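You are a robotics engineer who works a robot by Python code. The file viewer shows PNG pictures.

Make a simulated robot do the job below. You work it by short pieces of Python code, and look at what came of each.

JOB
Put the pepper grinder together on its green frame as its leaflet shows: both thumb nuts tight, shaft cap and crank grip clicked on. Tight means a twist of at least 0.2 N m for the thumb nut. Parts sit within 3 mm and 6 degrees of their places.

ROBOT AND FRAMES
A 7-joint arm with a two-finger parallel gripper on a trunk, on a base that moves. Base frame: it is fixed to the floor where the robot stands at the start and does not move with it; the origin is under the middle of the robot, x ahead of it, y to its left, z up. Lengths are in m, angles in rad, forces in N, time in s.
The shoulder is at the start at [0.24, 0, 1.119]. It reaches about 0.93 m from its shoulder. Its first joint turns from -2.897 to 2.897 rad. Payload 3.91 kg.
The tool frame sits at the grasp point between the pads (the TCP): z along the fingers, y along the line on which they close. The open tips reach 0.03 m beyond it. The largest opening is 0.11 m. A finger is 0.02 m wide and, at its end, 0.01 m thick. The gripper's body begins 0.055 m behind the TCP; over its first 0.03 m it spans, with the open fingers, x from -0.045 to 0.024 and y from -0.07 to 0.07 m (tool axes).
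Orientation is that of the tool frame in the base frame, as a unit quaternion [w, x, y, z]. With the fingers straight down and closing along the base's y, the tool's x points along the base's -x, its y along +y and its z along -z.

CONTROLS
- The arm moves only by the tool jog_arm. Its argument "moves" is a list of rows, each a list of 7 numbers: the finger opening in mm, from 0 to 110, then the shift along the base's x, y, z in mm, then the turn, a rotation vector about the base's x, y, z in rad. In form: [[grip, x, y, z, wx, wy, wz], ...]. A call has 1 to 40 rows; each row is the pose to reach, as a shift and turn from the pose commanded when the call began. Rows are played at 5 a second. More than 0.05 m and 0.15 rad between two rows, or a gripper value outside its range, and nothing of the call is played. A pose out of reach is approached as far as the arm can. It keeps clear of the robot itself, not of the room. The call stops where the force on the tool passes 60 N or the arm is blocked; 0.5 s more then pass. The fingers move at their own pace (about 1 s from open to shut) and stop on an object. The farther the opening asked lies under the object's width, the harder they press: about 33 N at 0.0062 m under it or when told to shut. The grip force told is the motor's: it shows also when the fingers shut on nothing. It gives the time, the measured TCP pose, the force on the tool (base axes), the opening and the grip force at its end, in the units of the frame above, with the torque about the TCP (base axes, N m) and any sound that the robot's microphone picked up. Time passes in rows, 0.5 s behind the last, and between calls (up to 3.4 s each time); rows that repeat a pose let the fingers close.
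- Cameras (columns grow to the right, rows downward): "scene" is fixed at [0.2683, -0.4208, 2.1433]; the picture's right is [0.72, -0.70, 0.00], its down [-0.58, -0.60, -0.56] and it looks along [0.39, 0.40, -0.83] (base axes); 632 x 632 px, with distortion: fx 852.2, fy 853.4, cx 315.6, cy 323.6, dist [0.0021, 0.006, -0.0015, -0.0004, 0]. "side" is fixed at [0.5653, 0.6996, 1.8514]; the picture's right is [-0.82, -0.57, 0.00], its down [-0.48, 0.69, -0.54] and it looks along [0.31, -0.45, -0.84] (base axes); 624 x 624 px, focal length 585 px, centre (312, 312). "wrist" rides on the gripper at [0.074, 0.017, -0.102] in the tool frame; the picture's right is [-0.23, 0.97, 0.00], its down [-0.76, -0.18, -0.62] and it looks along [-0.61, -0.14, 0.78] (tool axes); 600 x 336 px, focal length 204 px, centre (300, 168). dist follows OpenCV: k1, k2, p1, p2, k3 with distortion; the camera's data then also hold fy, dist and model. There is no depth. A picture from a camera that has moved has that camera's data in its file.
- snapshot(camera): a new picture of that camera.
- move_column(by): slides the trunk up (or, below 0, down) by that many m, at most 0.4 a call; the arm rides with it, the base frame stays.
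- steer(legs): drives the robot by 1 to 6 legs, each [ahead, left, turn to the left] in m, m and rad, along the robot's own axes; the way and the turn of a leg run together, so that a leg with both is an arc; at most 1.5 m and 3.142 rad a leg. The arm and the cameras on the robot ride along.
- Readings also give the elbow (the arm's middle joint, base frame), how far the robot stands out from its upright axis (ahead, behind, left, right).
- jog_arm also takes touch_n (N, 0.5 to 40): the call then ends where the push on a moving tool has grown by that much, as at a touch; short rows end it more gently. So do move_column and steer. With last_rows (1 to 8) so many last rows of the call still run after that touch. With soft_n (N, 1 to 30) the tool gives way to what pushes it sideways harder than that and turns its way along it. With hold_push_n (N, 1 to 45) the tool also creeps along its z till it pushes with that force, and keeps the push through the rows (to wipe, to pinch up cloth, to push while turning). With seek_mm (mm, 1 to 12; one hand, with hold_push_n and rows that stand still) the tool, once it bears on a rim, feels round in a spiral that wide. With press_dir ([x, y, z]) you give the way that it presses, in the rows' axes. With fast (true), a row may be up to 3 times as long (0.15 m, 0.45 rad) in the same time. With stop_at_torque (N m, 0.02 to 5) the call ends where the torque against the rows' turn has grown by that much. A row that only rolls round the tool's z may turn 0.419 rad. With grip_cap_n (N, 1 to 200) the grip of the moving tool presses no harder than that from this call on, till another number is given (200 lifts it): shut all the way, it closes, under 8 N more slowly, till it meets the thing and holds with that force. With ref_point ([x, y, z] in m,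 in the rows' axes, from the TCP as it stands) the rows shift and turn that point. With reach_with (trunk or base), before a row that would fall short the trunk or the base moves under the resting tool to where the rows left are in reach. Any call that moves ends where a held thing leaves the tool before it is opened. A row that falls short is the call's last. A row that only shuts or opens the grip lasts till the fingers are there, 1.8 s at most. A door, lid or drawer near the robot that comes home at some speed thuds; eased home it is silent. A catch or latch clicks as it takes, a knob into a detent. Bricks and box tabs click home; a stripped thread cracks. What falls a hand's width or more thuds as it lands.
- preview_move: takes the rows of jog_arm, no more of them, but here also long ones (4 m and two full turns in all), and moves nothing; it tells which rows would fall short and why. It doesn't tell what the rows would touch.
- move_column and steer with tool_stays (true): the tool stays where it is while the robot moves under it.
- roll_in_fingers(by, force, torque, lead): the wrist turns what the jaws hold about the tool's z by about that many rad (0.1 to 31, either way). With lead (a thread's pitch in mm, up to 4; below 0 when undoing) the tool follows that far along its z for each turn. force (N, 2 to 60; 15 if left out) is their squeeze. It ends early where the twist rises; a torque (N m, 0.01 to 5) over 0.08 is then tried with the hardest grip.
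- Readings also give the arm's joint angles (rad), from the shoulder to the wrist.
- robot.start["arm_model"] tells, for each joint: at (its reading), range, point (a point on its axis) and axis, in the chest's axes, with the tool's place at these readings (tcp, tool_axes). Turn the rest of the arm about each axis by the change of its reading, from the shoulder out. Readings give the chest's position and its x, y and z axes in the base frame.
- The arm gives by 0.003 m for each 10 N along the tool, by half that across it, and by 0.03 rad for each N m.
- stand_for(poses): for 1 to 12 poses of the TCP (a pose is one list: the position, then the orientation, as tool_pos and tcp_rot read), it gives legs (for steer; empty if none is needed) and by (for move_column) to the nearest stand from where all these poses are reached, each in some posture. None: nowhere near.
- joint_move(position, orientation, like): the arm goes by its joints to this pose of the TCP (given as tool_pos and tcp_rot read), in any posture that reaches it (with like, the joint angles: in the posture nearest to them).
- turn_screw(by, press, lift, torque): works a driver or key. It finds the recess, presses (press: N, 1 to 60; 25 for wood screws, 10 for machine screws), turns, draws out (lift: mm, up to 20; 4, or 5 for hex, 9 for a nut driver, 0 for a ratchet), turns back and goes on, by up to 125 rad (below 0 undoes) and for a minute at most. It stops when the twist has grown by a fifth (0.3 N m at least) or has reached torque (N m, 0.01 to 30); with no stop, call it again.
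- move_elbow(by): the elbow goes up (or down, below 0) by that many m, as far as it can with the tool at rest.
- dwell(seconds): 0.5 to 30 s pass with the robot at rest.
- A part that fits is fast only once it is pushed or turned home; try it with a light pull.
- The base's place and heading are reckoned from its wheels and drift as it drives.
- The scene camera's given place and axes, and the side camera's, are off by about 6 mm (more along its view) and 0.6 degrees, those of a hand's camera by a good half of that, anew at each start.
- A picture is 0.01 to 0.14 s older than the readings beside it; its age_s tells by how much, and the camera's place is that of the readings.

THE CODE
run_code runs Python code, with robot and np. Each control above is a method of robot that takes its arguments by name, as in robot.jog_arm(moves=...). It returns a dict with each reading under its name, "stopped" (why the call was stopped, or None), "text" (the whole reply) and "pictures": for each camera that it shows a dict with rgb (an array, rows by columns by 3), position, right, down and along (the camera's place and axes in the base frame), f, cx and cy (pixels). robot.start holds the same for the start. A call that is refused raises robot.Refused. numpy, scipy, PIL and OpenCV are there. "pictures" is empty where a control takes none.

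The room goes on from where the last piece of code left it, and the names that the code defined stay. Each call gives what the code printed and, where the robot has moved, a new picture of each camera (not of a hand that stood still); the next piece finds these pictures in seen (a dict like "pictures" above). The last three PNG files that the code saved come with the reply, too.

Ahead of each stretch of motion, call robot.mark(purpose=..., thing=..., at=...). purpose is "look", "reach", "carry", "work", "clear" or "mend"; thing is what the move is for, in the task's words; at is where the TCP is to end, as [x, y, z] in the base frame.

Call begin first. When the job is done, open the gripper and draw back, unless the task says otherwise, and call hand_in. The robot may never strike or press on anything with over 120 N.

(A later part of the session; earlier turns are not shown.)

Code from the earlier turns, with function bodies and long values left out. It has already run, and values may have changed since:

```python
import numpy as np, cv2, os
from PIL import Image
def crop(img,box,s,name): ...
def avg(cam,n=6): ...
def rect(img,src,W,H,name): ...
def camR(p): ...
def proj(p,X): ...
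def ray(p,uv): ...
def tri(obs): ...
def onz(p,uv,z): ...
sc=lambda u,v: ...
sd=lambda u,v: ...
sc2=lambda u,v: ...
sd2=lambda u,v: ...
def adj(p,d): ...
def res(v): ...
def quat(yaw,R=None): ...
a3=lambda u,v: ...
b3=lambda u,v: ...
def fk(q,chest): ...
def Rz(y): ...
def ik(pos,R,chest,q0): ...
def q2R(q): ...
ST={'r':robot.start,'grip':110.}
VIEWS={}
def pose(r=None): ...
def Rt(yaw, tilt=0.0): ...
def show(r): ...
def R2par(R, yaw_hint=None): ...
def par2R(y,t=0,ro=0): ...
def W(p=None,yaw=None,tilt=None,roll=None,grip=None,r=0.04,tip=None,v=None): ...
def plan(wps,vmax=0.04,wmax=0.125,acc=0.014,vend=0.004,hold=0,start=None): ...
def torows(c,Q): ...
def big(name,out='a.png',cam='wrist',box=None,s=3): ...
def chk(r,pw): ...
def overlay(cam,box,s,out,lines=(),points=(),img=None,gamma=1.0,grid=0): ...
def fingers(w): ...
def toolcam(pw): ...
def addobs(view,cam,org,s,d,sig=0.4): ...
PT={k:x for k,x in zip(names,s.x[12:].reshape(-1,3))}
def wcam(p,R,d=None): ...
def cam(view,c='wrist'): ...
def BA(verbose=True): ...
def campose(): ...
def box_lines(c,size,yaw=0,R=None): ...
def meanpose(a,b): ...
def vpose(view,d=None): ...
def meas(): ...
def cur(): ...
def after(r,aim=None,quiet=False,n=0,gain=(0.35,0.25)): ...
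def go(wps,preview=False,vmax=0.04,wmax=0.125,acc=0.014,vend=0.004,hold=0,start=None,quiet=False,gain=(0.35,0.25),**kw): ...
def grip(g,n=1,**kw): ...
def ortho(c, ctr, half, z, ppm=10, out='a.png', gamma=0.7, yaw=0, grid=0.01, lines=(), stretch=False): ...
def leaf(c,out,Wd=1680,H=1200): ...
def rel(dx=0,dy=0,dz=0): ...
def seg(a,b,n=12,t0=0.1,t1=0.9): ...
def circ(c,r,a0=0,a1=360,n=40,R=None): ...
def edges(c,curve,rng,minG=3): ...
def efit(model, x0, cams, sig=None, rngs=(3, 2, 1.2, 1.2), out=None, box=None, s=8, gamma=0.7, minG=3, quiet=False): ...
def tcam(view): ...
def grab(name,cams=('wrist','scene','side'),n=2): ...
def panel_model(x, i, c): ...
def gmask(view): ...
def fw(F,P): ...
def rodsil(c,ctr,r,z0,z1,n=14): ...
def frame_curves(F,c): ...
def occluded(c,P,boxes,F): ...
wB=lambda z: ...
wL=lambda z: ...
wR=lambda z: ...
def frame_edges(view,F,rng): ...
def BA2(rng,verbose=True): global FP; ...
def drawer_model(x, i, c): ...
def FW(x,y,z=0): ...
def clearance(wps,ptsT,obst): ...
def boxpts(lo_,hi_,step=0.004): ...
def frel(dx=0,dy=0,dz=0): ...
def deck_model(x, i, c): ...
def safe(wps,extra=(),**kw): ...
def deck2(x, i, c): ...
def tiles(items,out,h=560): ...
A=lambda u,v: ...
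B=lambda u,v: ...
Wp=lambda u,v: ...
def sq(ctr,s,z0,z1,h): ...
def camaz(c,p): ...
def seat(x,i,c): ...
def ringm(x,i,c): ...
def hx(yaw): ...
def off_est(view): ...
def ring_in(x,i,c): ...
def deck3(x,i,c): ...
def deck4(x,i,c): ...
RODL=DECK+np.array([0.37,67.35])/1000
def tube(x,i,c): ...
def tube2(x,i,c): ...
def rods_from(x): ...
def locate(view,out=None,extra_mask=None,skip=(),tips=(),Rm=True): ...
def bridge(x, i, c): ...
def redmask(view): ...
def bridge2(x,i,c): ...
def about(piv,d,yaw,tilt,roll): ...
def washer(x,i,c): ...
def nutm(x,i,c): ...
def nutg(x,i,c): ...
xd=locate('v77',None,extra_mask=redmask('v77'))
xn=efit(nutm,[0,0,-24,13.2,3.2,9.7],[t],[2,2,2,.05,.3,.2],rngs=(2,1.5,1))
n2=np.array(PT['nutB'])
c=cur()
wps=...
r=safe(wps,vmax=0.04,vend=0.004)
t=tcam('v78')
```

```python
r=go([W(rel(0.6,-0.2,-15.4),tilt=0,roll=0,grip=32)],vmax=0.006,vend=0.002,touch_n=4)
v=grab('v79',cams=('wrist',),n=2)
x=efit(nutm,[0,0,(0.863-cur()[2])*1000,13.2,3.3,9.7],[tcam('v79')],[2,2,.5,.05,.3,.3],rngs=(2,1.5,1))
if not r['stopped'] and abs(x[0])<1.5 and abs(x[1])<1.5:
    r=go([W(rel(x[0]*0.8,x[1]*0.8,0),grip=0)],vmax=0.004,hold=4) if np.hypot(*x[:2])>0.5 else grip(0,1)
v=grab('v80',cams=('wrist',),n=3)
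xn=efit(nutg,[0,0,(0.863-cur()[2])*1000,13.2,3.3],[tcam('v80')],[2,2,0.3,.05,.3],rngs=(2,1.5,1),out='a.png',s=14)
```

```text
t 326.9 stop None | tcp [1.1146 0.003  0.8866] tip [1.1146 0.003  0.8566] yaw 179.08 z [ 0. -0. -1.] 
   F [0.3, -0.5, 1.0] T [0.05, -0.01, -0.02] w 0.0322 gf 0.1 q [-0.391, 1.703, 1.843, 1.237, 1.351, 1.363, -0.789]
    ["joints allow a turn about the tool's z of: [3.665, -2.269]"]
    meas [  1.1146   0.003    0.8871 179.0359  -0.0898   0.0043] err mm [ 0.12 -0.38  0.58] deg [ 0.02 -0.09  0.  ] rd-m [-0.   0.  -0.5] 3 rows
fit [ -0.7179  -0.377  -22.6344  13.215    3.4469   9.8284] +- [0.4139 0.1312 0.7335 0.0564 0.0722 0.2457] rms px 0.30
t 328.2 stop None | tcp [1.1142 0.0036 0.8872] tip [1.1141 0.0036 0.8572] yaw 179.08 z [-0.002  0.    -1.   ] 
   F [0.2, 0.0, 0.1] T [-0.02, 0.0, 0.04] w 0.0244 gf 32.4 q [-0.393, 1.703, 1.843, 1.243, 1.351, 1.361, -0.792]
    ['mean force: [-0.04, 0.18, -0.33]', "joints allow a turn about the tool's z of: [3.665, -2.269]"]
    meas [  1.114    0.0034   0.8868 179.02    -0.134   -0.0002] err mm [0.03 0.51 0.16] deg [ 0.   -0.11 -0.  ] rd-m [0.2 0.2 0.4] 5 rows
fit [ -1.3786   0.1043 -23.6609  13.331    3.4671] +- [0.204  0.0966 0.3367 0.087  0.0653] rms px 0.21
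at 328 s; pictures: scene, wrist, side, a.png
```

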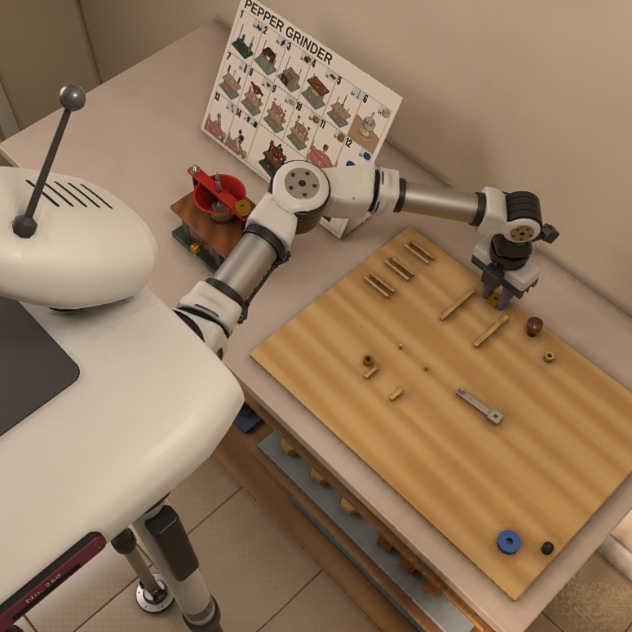

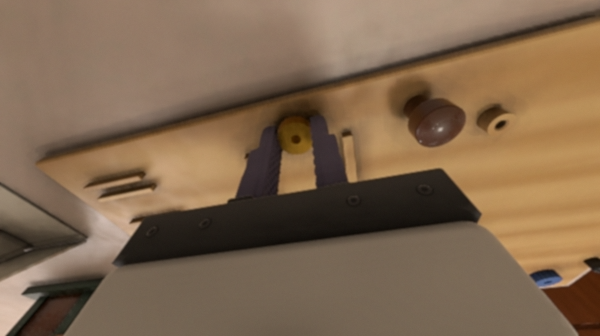

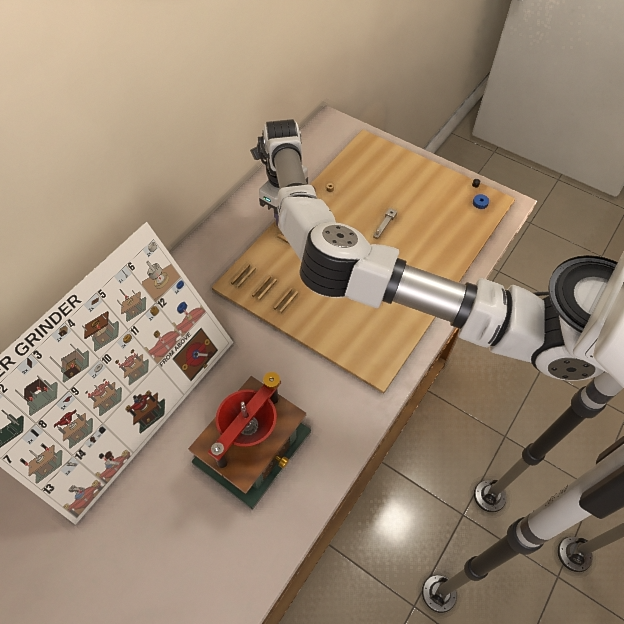

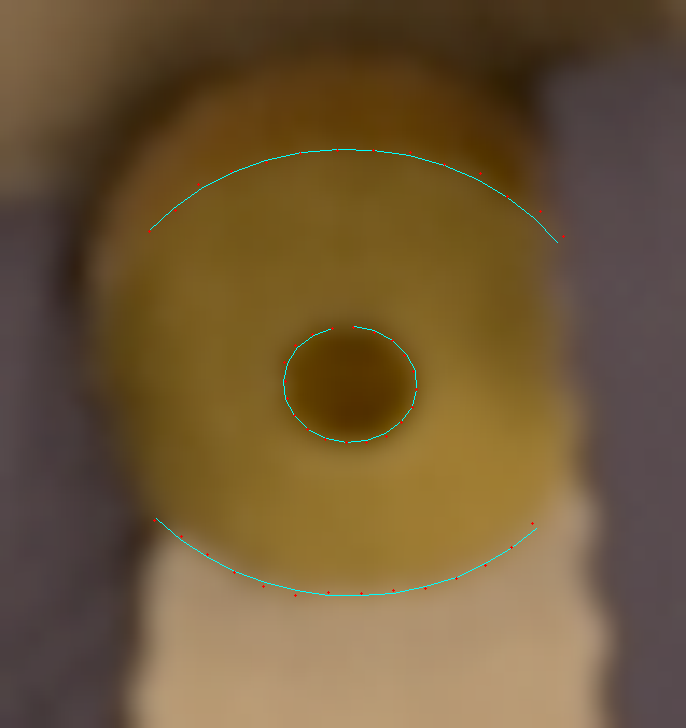

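```python
NOFF=np.array([-1.0,0.1])
tgt=np.r_[RODL-NOFF/1000,1.0012+0.0373+0.032]
robot.mark(purpose='carry',thing='second thumb nut',at=[tgt[0],tgt[1],1.030])
wps=[W(rel(0,0,70),r=0.05),W([0.92,0.27,1.115],r=0.10),W([tgt[0],tgt[1],1.115],r=0.03),W(tgt,tilt=0,roll=0)]
r=safe(wps,vmax=0.04,vend=0.003)
v=grab('v81',n=4); print(r['elbow'])
t=tcam('v81')
xd=locate('v81','b.png',extra_mask=redmask('v81'))
rl,rr=rods_from(xd); z=xd[2]+78.4; print(rl, 'tip z',z)
overlay(t,(275,90,320,140),20,'a.png',lines=[circ(np.r_[rl,z]/1000,0.0021),circ(np.r_[rl,z-11.6]/1000,0.003),circ(np.r_[rl,z-11.6]/1000,0.0095)],gamma=0.7)
overlay(t,(275,90,320,140),20,'c.png',gamma=0.7)
```

```text
t 332.8 stop None | tcp [0.8573 0.5272 1.07  ] tip [0.8572 0.5272 1.04  ] yaw 178.97 z [-0.002  0.    -1.   ] 
   F [1.1, 0.6, -0.9] T [-0.01, 0.01, 0.01] w 0.0244 gf 32.8 q [-1.656, 1.787, 1.389, 1.587, 1.349, 1.747, 0.045]
    ["joints allow a turn about the tool's z of: [2.967, -2.443]"]
    meas [  0.8573   0.5267   1.0705 178.957   -0.1502  -0.0273] err mm [-0.52  0.44 -0.04] deg [-0.06 -0.15 -0.03] rd-m [ 0.   0.5 -0.5] 21 rows
[0.5058, 0.4787, 1.2046]
fit [  -1.189   -68.046  -147.1078   -0.9819] +- [0.096  0.0913 0.2192 0.1229] rms px 0.25
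[-0.8285 -0.6959] tip z -68.70781656490661
at 333 s; pictures: scene, wrist, side, b.png, a.png, c.png
```

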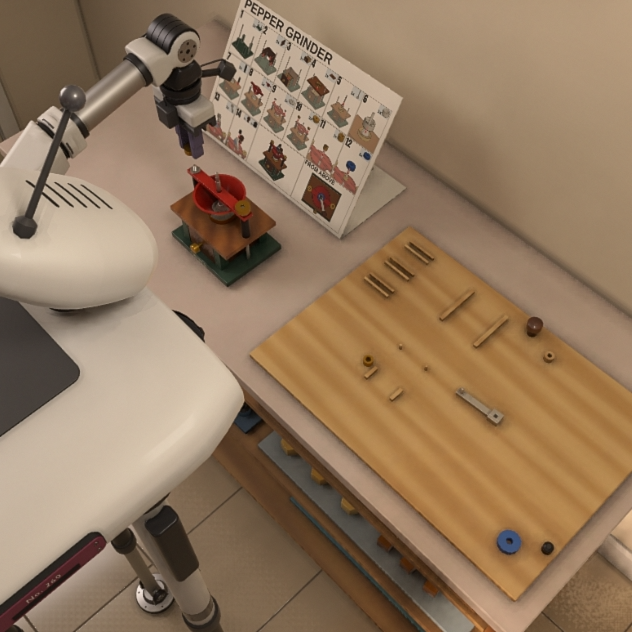

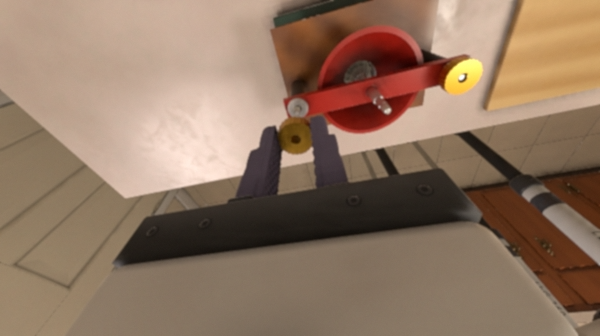

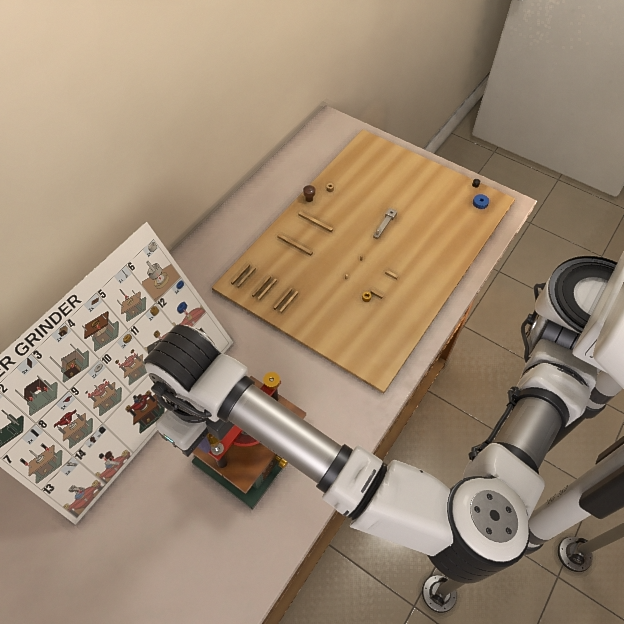

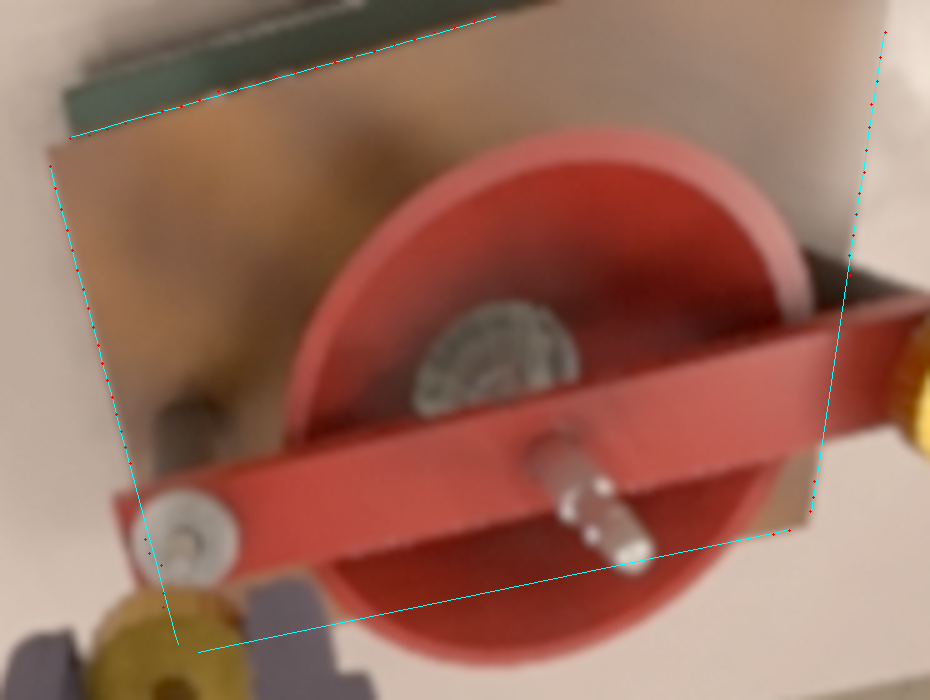

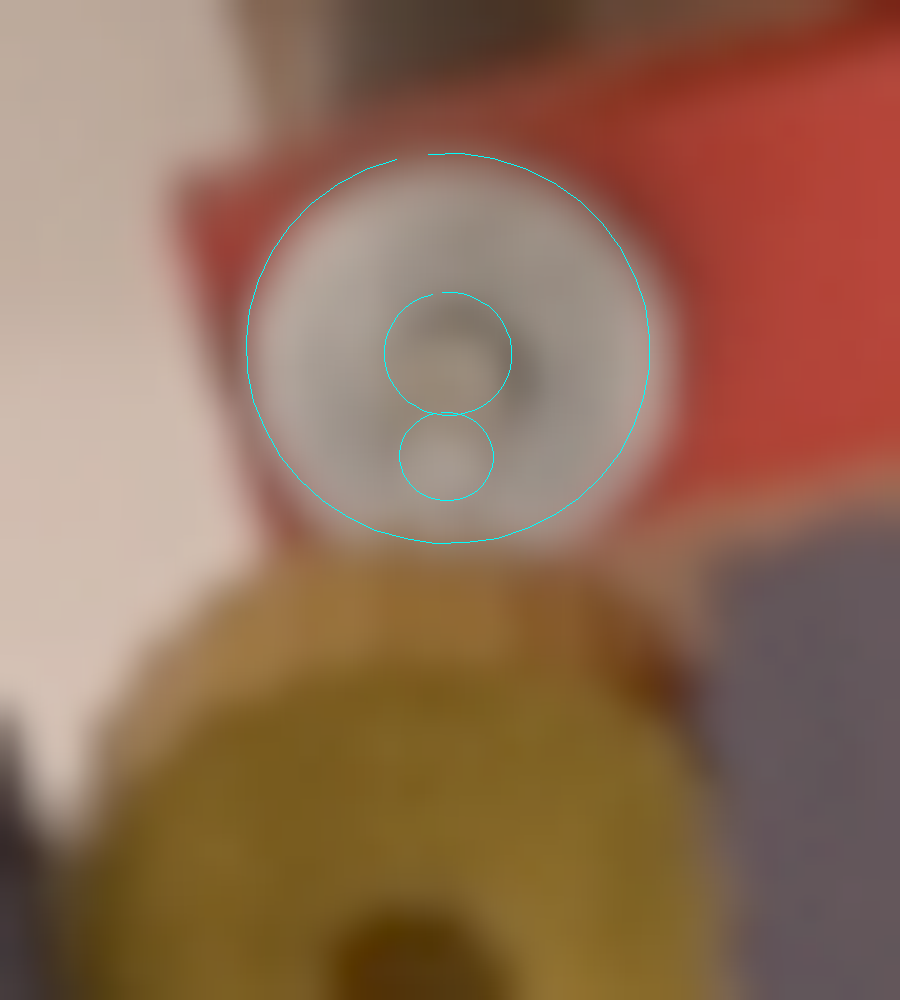

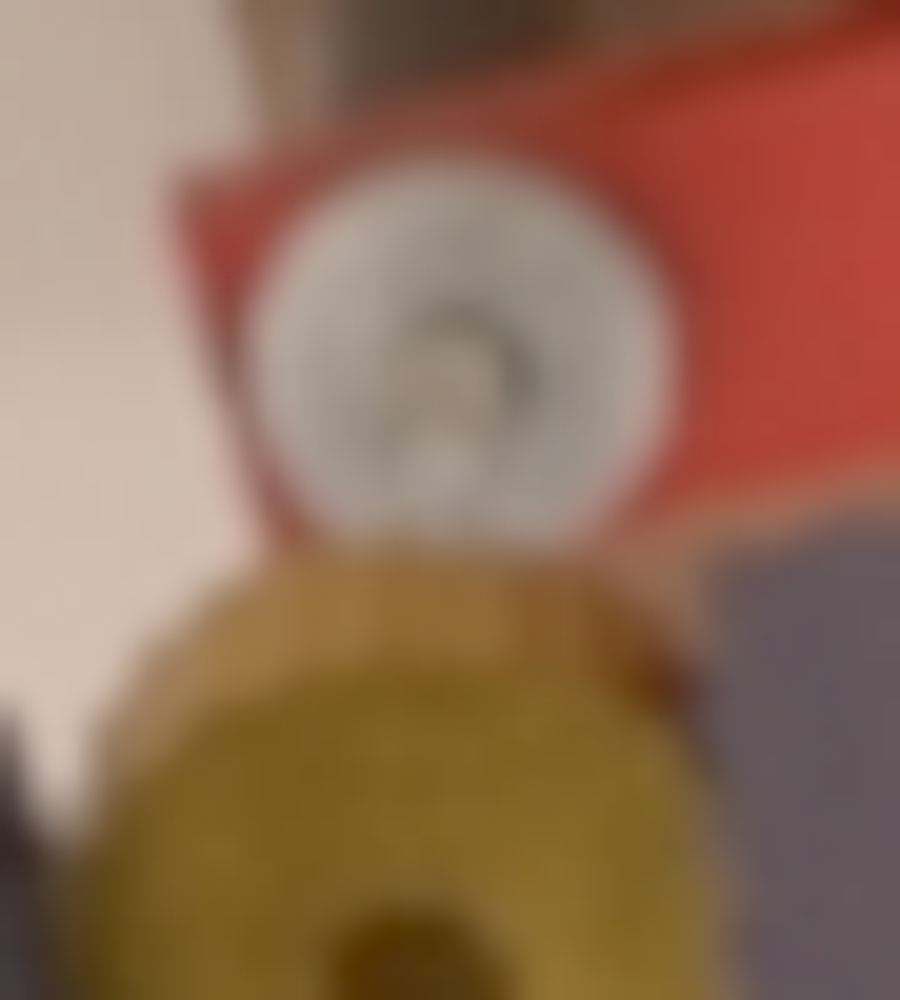

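```python
r=go([W(rel(-0.2,-0.6,-29.5))],vmax=0.012,vend=0.002)
v=grab('v82',cams=('wrist',),n=3)
xd=locate('v82',None,extra_mask=redmask('v82'))
rl,rr=rods_from(xd); z=xd[2]+78.4; print(rl+[-0.5,0.2], 'tip z',z)
xn=efit(nutg,[-1,0,-23.2,13.2,3.3],[tcam('v82')],[2,2,0.1,.05,.3],rngs=(2,1.5,1))
```

```text
t 333.8 stop None | tcp [0.8574 0.526  1.0409] tip [0.8573 0.526  1.0109] yaw 179.08 z [-0.002  0.    -1.   ] 
   F [-0.5, 0.9, 0.1] T [-0.01, 0.0, 0.01] w 0.0244 gf 32.5 q [-1.667, 1.751, 1.424, 1.621, 1.382, 1.709, 0.035]
    ["joints allow a turn about the tool's z of: [2.967, -2.967]"]
    meas [  0.8574   0.5253   1.0405 179.0634  -0.1759   0.0394] err mm [ 0.05 -0.46 -0.47] deg [ 0.06 -0.14  0.05] rd-m [-0.   0.7  0.4] 3 rows
fit [  -0.6872  -67.2056 -117.8833   -0.911 ] +- [0.1059 0.0876 0.1947 0.1374] rms px 0.30
[-0.91    0.3448] tip z -39.48329346179386
fit [ -1.1867   0.1371 -23.2079  13.1063   3.4263] +- [0.0821 0.082  0.1009 0.0721 0.062 ] rms px 0.26
at 334 s; pictures: scene, wrist, side
```

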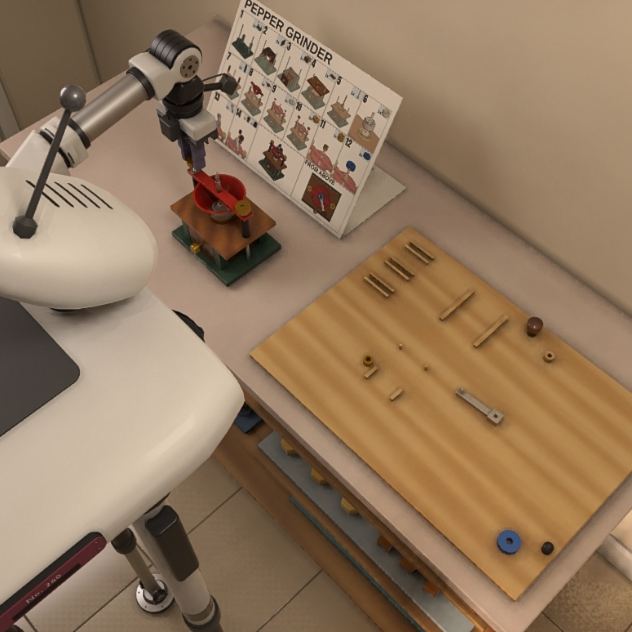

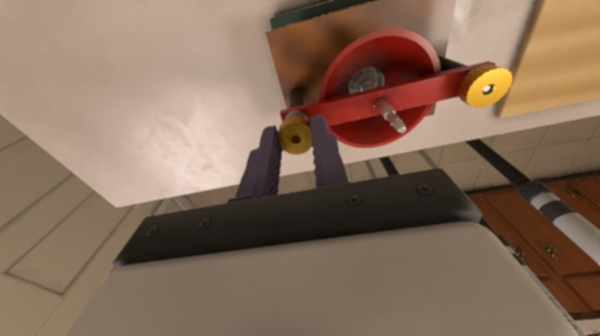

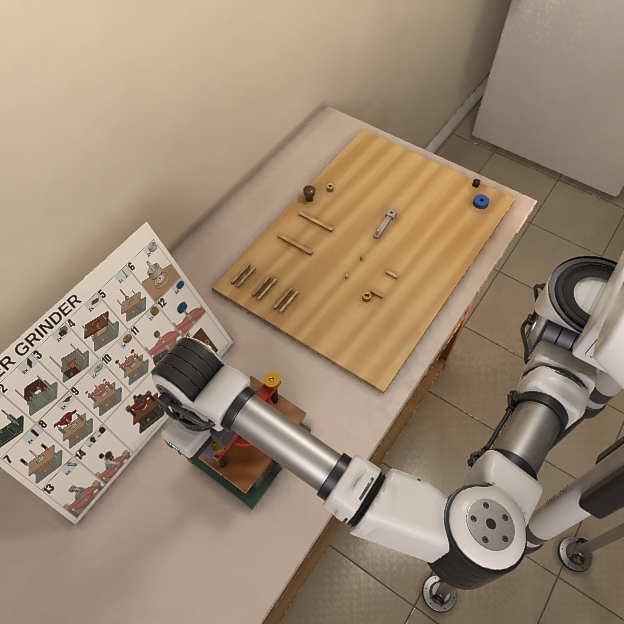

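```python
r=go([W(rel(0.0,0.15,-3.5),r=0.001,v=0.0012),W(rel(0.0,0.15,-13.5))],vmax=0.002,vend=0.0015,touch_n=4)
v=grab('v83',cams=('wrist',),n=3)
xd=locate('v83',None,extra_mask=redmask('v83'))
rl,rr=rods_from(xd); z=xd[2]+78.4; print(rl+[-0.5,0.2], 'tip z',z)
overlay(tcam('v83'),(265,100,330,160),16,'b.png',gamma=0.7)
```

```text
t 335.9 stop stopped in row 8: the force on the tool changed by as much as was asked; the commanded pose now lies on the row's line, as far along as the tool got | tcp [0.8581 0.5264 1.0302] tip [0.858  0.5264 1.0002] yaw 179.08 z [-0.002  0.    -1.   ] 
   F [0.4, -0.5, -0.6] T [0.04, 0.04, 0.0] w 0.0244 gf 32.6 q [-1.669, 1.738, 1.438, 1.628, 1.395, 1.695, 0.031]
    ["joints allow a turn about the tool's z of: [2.967, -2.967]", "stopped in row 8: the force on the tool changed by as much as was asked; the commanded pose now lies on the row's line, as far along as the tool got"]
    meas [  0.8576   0.5263   1.0306 179.0352  -0.1433   0.0116] err mm [0.15 0.49 3.29] deg [ 0.02 -0.07  0.01] rd-m [ 0.5  0.1 -0.4] 8 rows
fit [  -1.0046  -67.7443 -107.7703   -0.74  ] +- [0.1341 0.1012 0.1963 0.1722] rms px 0.28
[-1.4286 -0.1933] tip z -29.370301538494274
at 336 s; pictures: scene, wrist, side, b.png
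```

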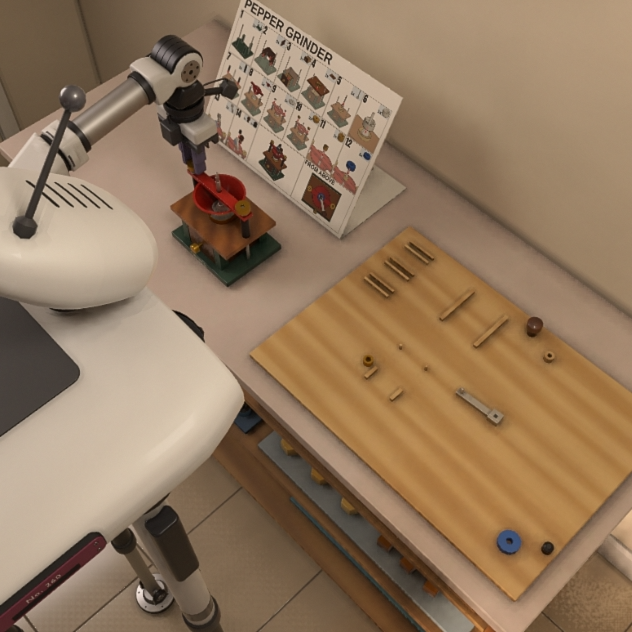

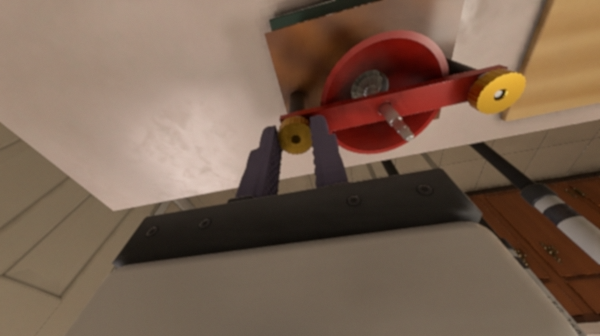

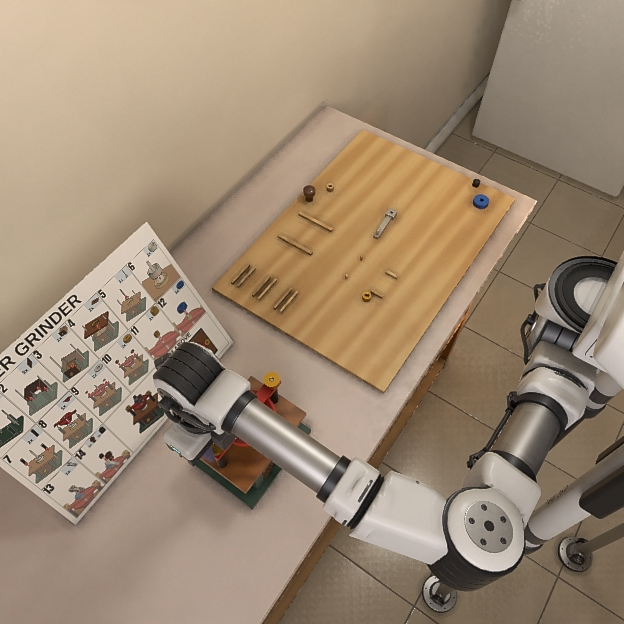

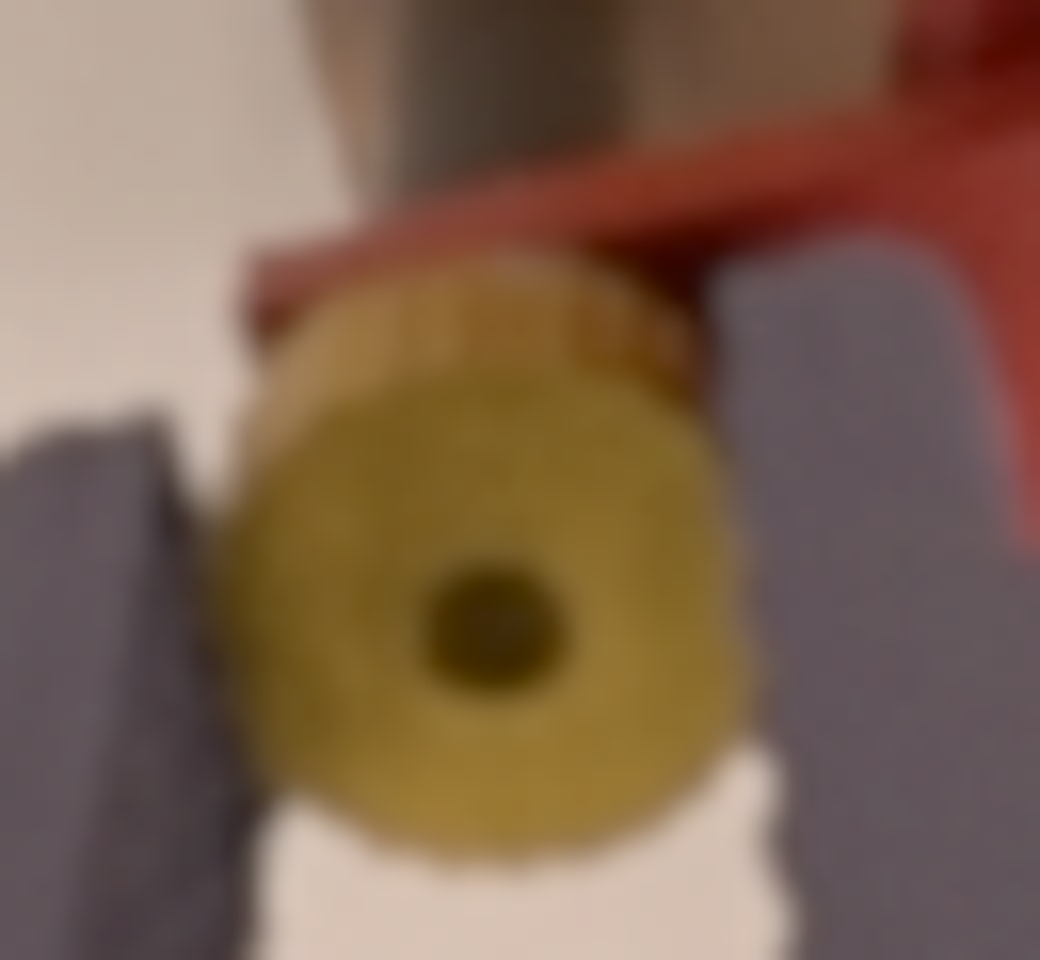

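```python
robot.mark(purpose='work',thing='second thumb nut',at=list(rel(0,0,-3.3)))
r=robot.roll_in_fingers(by=31,force=15,torque=0.3,lead=1.0)
print(r['text'])
ST['grip']=r['width']*1000
after(r,quiet=True); print(cur())
v=grab('v84',n=3)
overlay(tcam('v84'),(255,90,340,170),12,'b.png',gamma=0.7)
```

```text
time: 394.7
tool_pos: [0.857, 0.5265, 1.0275]
tcp_rot: [-0.003, -0.244, 0.97, 0.002]
contact_force: [-0.3, 0.0, 0.5]
mean force: [-0.12, -0.07, -0.04]
torque: [-0.02, -0.02, 0.01]
width: 0.0384
gripper_force: 0.0
joint angles: [-1.662, 1.696, 1.407, 1.634, 1.438, 1.731, 2.655]
elbow: [0.5024, 0.4872, 1.169]
trunk travel left (down, up): [-0.635, 0.047]
robot x, y, heading: [0.2576, 0.1302, -0.004]
stands out: [0.644, 0.34, 0.457, 0.34]
chest position: [0.4016, 0.1292, 1.1194]
chest axes: [[1.0, -0.0009, 0.0], [0.0009, 1.0, 0.0], [0.0, 0.0, 1.0]]
fingers rolled: 18.326
strokes: 7
[ 0.8573  0.5259  1.027  28.2294  0.2784 -0.3863 38.4   ]
at 395 s; pictures: scene, wrist, side, b.png
```

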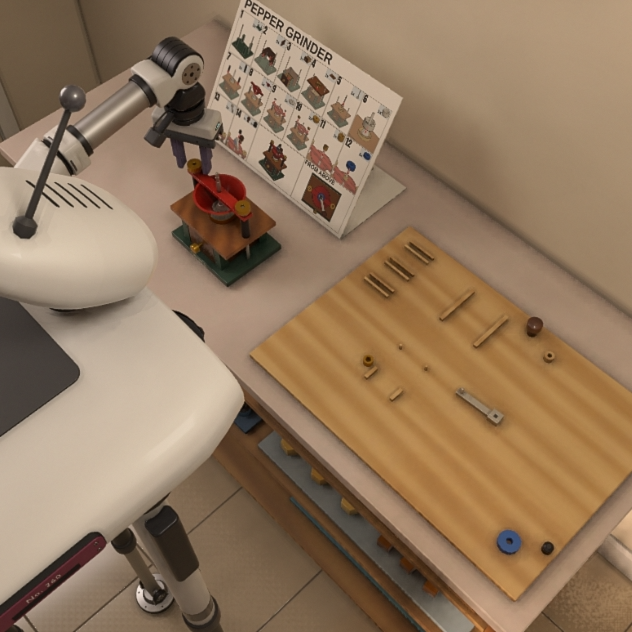

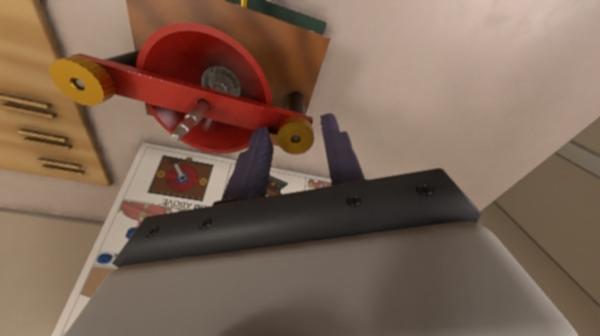

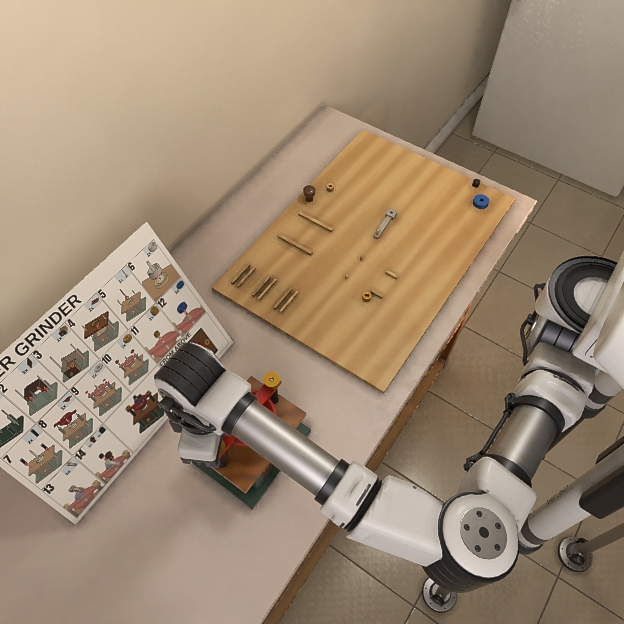

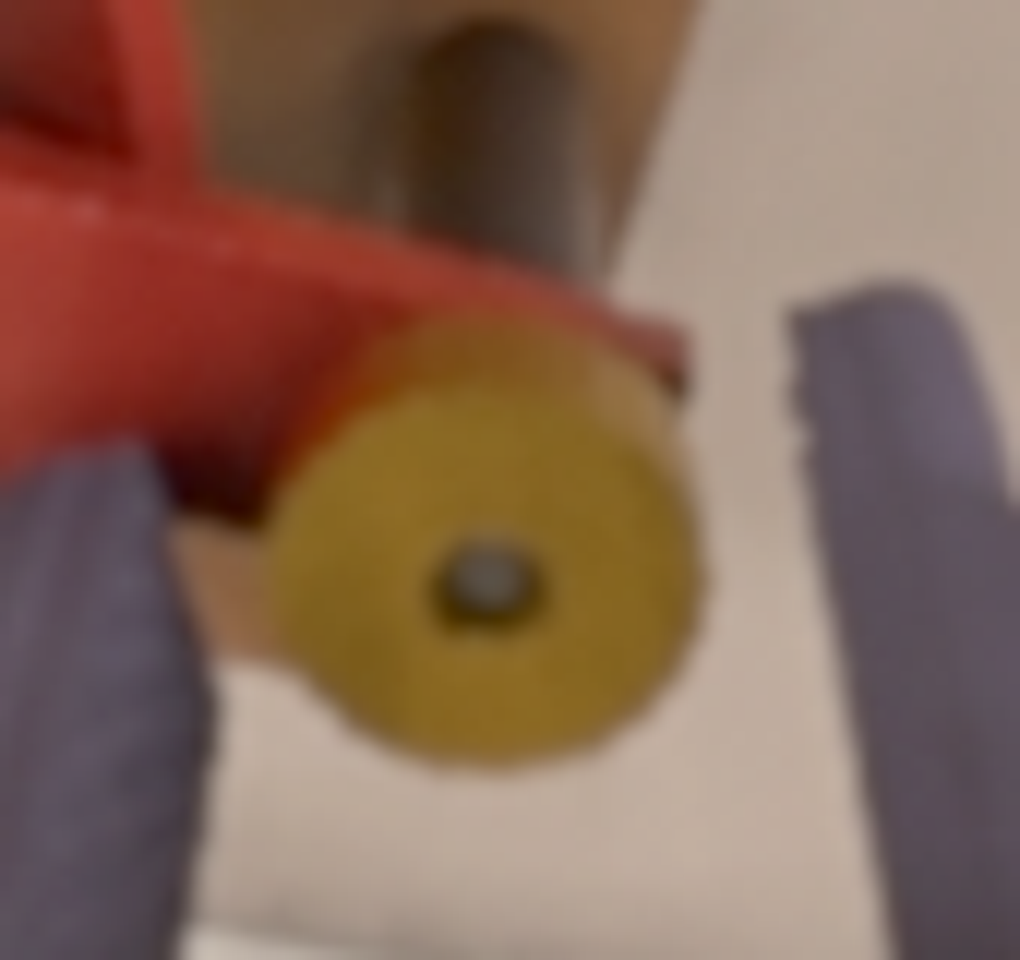

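```python
robot.mark(purpose='work',thing='second thumb nut',at=list(rel(0,0,-1)))
r=robot.roll_in_fingers(by=18,force=15,torque=0.3,lead=1.0)
print(r['text'])
ST['grip']=r['width']*1000
after(r,quiet=True); print(cur())
v=grab('v85',n=3)
overlay(tcam('v85'),(255,90,340,170),12,'b.png',gamma=0.7)
```

```text
time: 429.9
tool_pos: [0.8563, 0.5258, 1.0261]
tcp_rot: [0.002, 0.723, -0.691, -0.002]
contact_force: [0.9, 0.2, -0.8]
mean force: [-0.07, 0.14, 0.15]
torque: [-0.04, 0.01, 0.0]
width: 0.0382
gripper_force: 0.1
joint angles: [-1.67, 1.754, 1.461, 1.634, 1.381, 1.674, 1.541]
elbow: [0.5012, 0.4866, 1.1904]
trunk travel left (down, up): [-0.635, 0.047]
robot x, y, heading: [0.2576, 0.1302, -0.004]
stands out: [0.653, 0.34, 0.448, 0.34]
chest position: [0.4016, 0.1292, 1.1194]
chest axes: [[1.0, -0.0009, 0.0], [0.0009, 1.0, 0.0], [0.0, 0.0, 1.0]]
fingers rolled: 5.096
strokes: 4
stopped: the twist at the wrist rose to the torque asked for
[ 0.8572  0.5246  1.026  92.6072  0.0165 -0.3684 38.2   ]
at 430 s; pictures: scene, wrist, side, b.png
```

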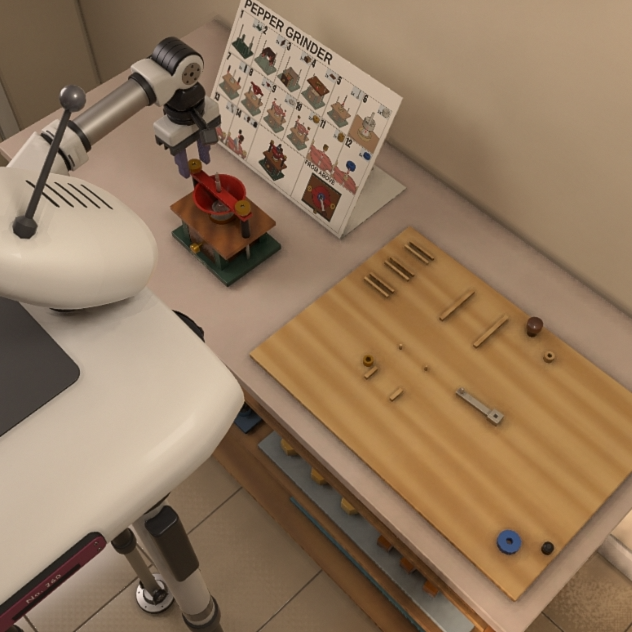

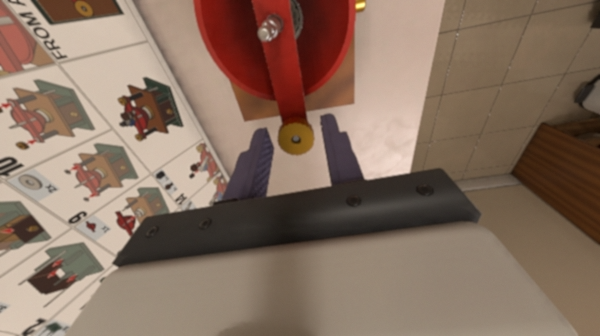

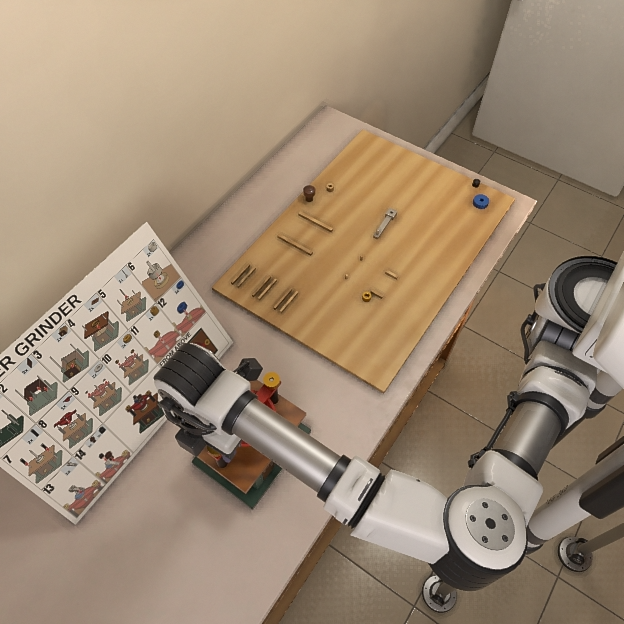

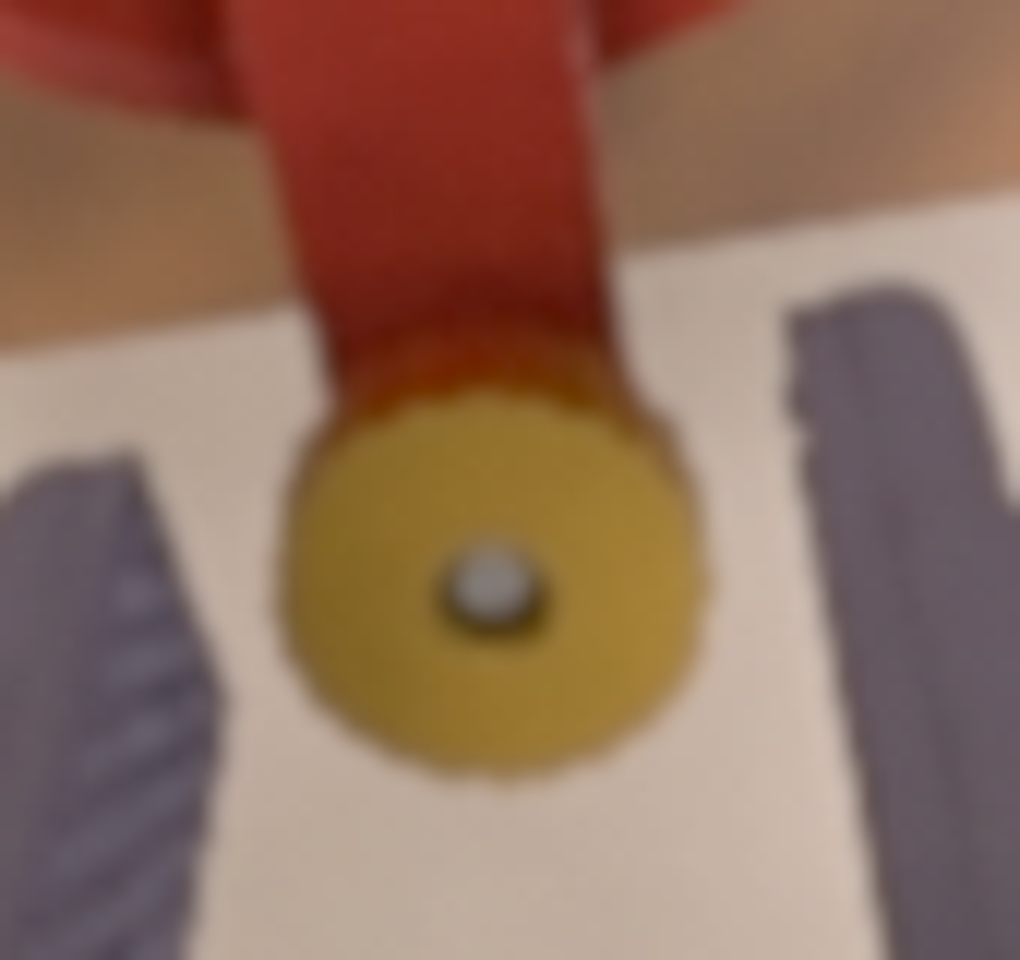

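```python
t=tcam('v85')
xd=locate('v85',None,extra_mask=redmask('v85'))
xn=efit(nutm,[0,0,-24,13.2,3.2,9.7],[t],[2,2,2,.05,.3,.2],rngs=(2,1.5,1))
print('nut top over deck',xn[2]-xd[2], rods_from(xd)[0])
b=np.array(PT['bush'])
ims=[ortho(cam('v85','scene'),b,0.035,0.855,ppm=8,out=None),ortho(cam('v85','side'),b,0.035,0.855,ppm=8,out=None),ortho(cam('v76'),b,0.035,0.855,ppm=8,out=None)]
O=Image.new('RGB',(560*3,560))
for k,I in enumerate(ims): O.paste(I,(k*560,0))
O.save('a.png')
print([k for k in VIEWS])
overlay(cam('v76'),(25,65,100,125),14,'b.png',gamma=0.8)
```

```text
fit [  -0.4537  -66.4064 -103.5967   -0.9701] +- [0.1156 0.1316 0.2441 0.1014] rms px 0.07
fit [ -0.2747   0.8829 -22.2214  13.2058   1.4618   8.8888] +- [0.1016 0.3796 0.6438 0.0506 0.1618 0.4577] rms px 0.46
nut top over deck 81.37527713257518 [-0.107   0.9437]
['v0', 'v1', 's', 'v2', 'v3', 'v4', 'v5', 'v6', 'v7', 'v8', 'v9', 'v10', 'v11', 'v12', 'v13', 'v14', 'v15', 'v16', 'v17', 'v18', 'v19', 'v20', 'v21', 'v22', 'v23', 'v24', 'v25', 'v26', 'v27', 'v28', 'v29', 'v30', 'v31', 'v32', 'v33', 'v34', 'v35', 'v36', 'v37', 'v38', 'v39', 'v40', 'v41', 'v42', 'v43', 'v44', 'v45', 'v46', 'v47', 'v48', 'v49', 'v50', 'v51', 'v52', 'v53', 'v54', 'v55', 'v56', 'v57', 'v58', 'v59', 'v60', 'v61', 'v62', 'v63', 'v64', 'v65', 'v66', 'v67', 'v68', 'v69', 'v70', 'v71', 'v72', 'v73', 'v74', 'v75', 'v76', 'v77', 'v78', 'v79', 'v80', 'v81', 'v82', 'v83', 'v84', 'v85']
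at 430 s; pictures: a.png, b.png
```

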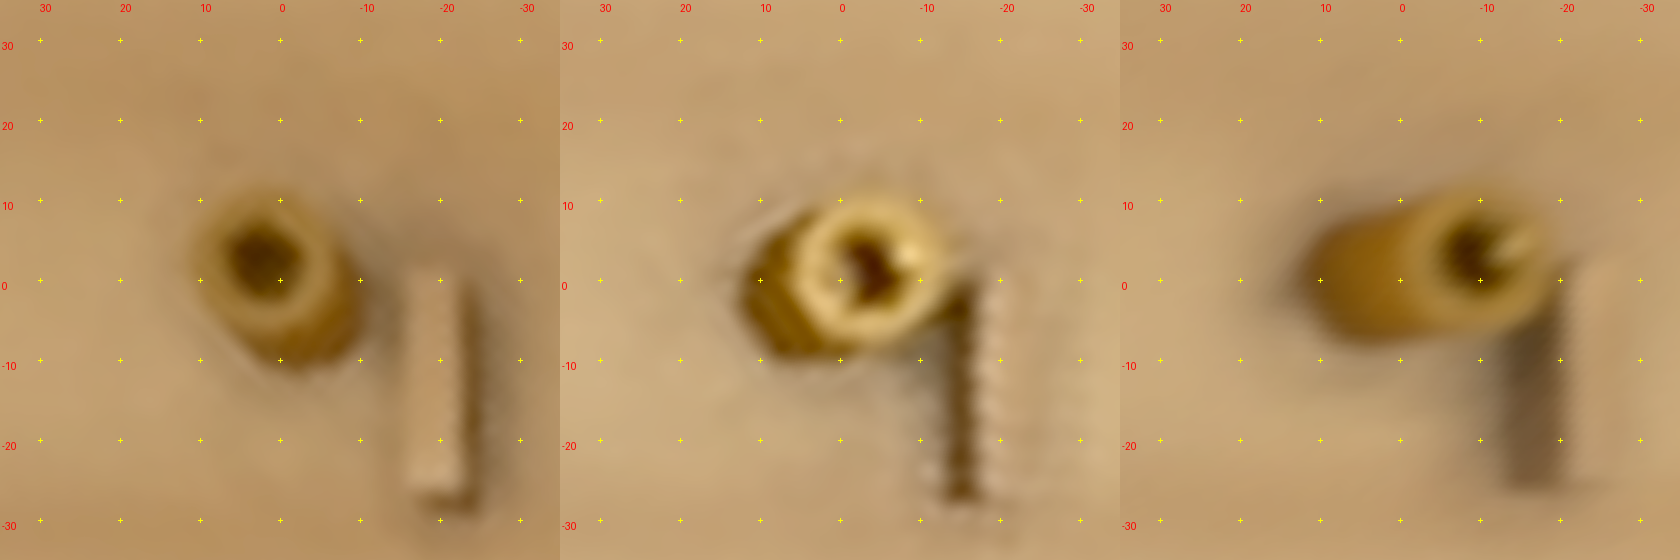

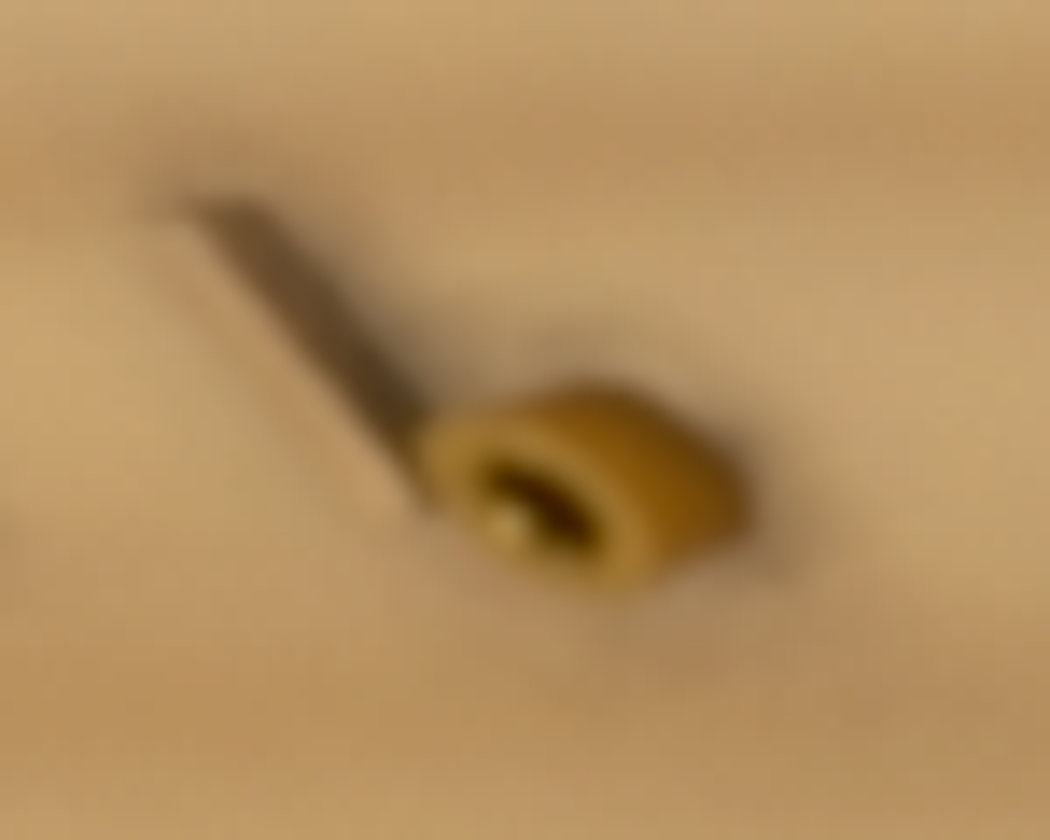

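```python
b=np.array(PT['bush'])
robot.mark(purpose='reach',thing='brass bush',at=[b[0],b[1],0.8835])
c=cur()
wps=[W([c[0],c[1],1.115],r=0.04),W([0.856,0.27,1.115],yaw=89,grip=30,tilt=0,roll=0,r=0.10),W([b[0],b[1],0.98],r=0.05),W([b[0],b[1],0.900])]
r=safe(wps,vmax=0.04,vend=0.004)
v=grab('v86',n=3); print(r['elbow'])
t=tcam('v86')
x=efit(nutm,[0,0,(0.8613-meas()[2])*1000,9,4.5,12],[t],[2,2,0.5,1,1,1],rngs=(2,1.5,1),out='b.png',s=14)
x0=np.r_[(vpose('v86')[0]*1000+x[:3]),x[3:]]
xx=efit(nutm,x0,[cam('v86'),cam('v76'),cam('v85','scene'),cam('v85','side')],[2,2,2,1,1,2],rngs=(2,1.5,1),out='a.png',s=10)
```

```text
t 434.2 stop None | tcp [0.8555 0.0742 0.8996] tip [0.8554 0.0741 0.8696] yaw 89.19 z [-0.0028 -0.0028 -1.    ] 
   F [0.7, 0.0, 1.4] T [-0.01, 0.0, -0.02] w 0.0302 gf 0.0 q [-0.977, 1.777, 1.717, 2.297, 1.508, 1.325, 0.288]
    ["joints allow a turn about the tool's z of: [2.618, -3.316]"]
    meas [ 0.8559  0.0749  0.9    89.1353  0.1928 -0.1206] err mm [-0.31 -0.03  0.04] deg [ 0.14  0.19 -0.12] rd-m [-0.4 -0.7 -0.4] 19 rows
[0.726, 0.4023, 1.1915]
fit [  0.1111   0.2004 -38.7498   8.8859   4.1353  11.4645] +- [0.1041 0.2583 0.4956 0.0635 0.1169 0.3437] rms px 0.39
fit [855.7079  74.5588 861.9953   8.8362   4.3419  11.4314] +- [0.0644 0.0594 0.1177 0.0512 0.0988 0.2287] rms px 0.44
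at 434 s; pictures: scene, wrist, side, b.png, a.png
```

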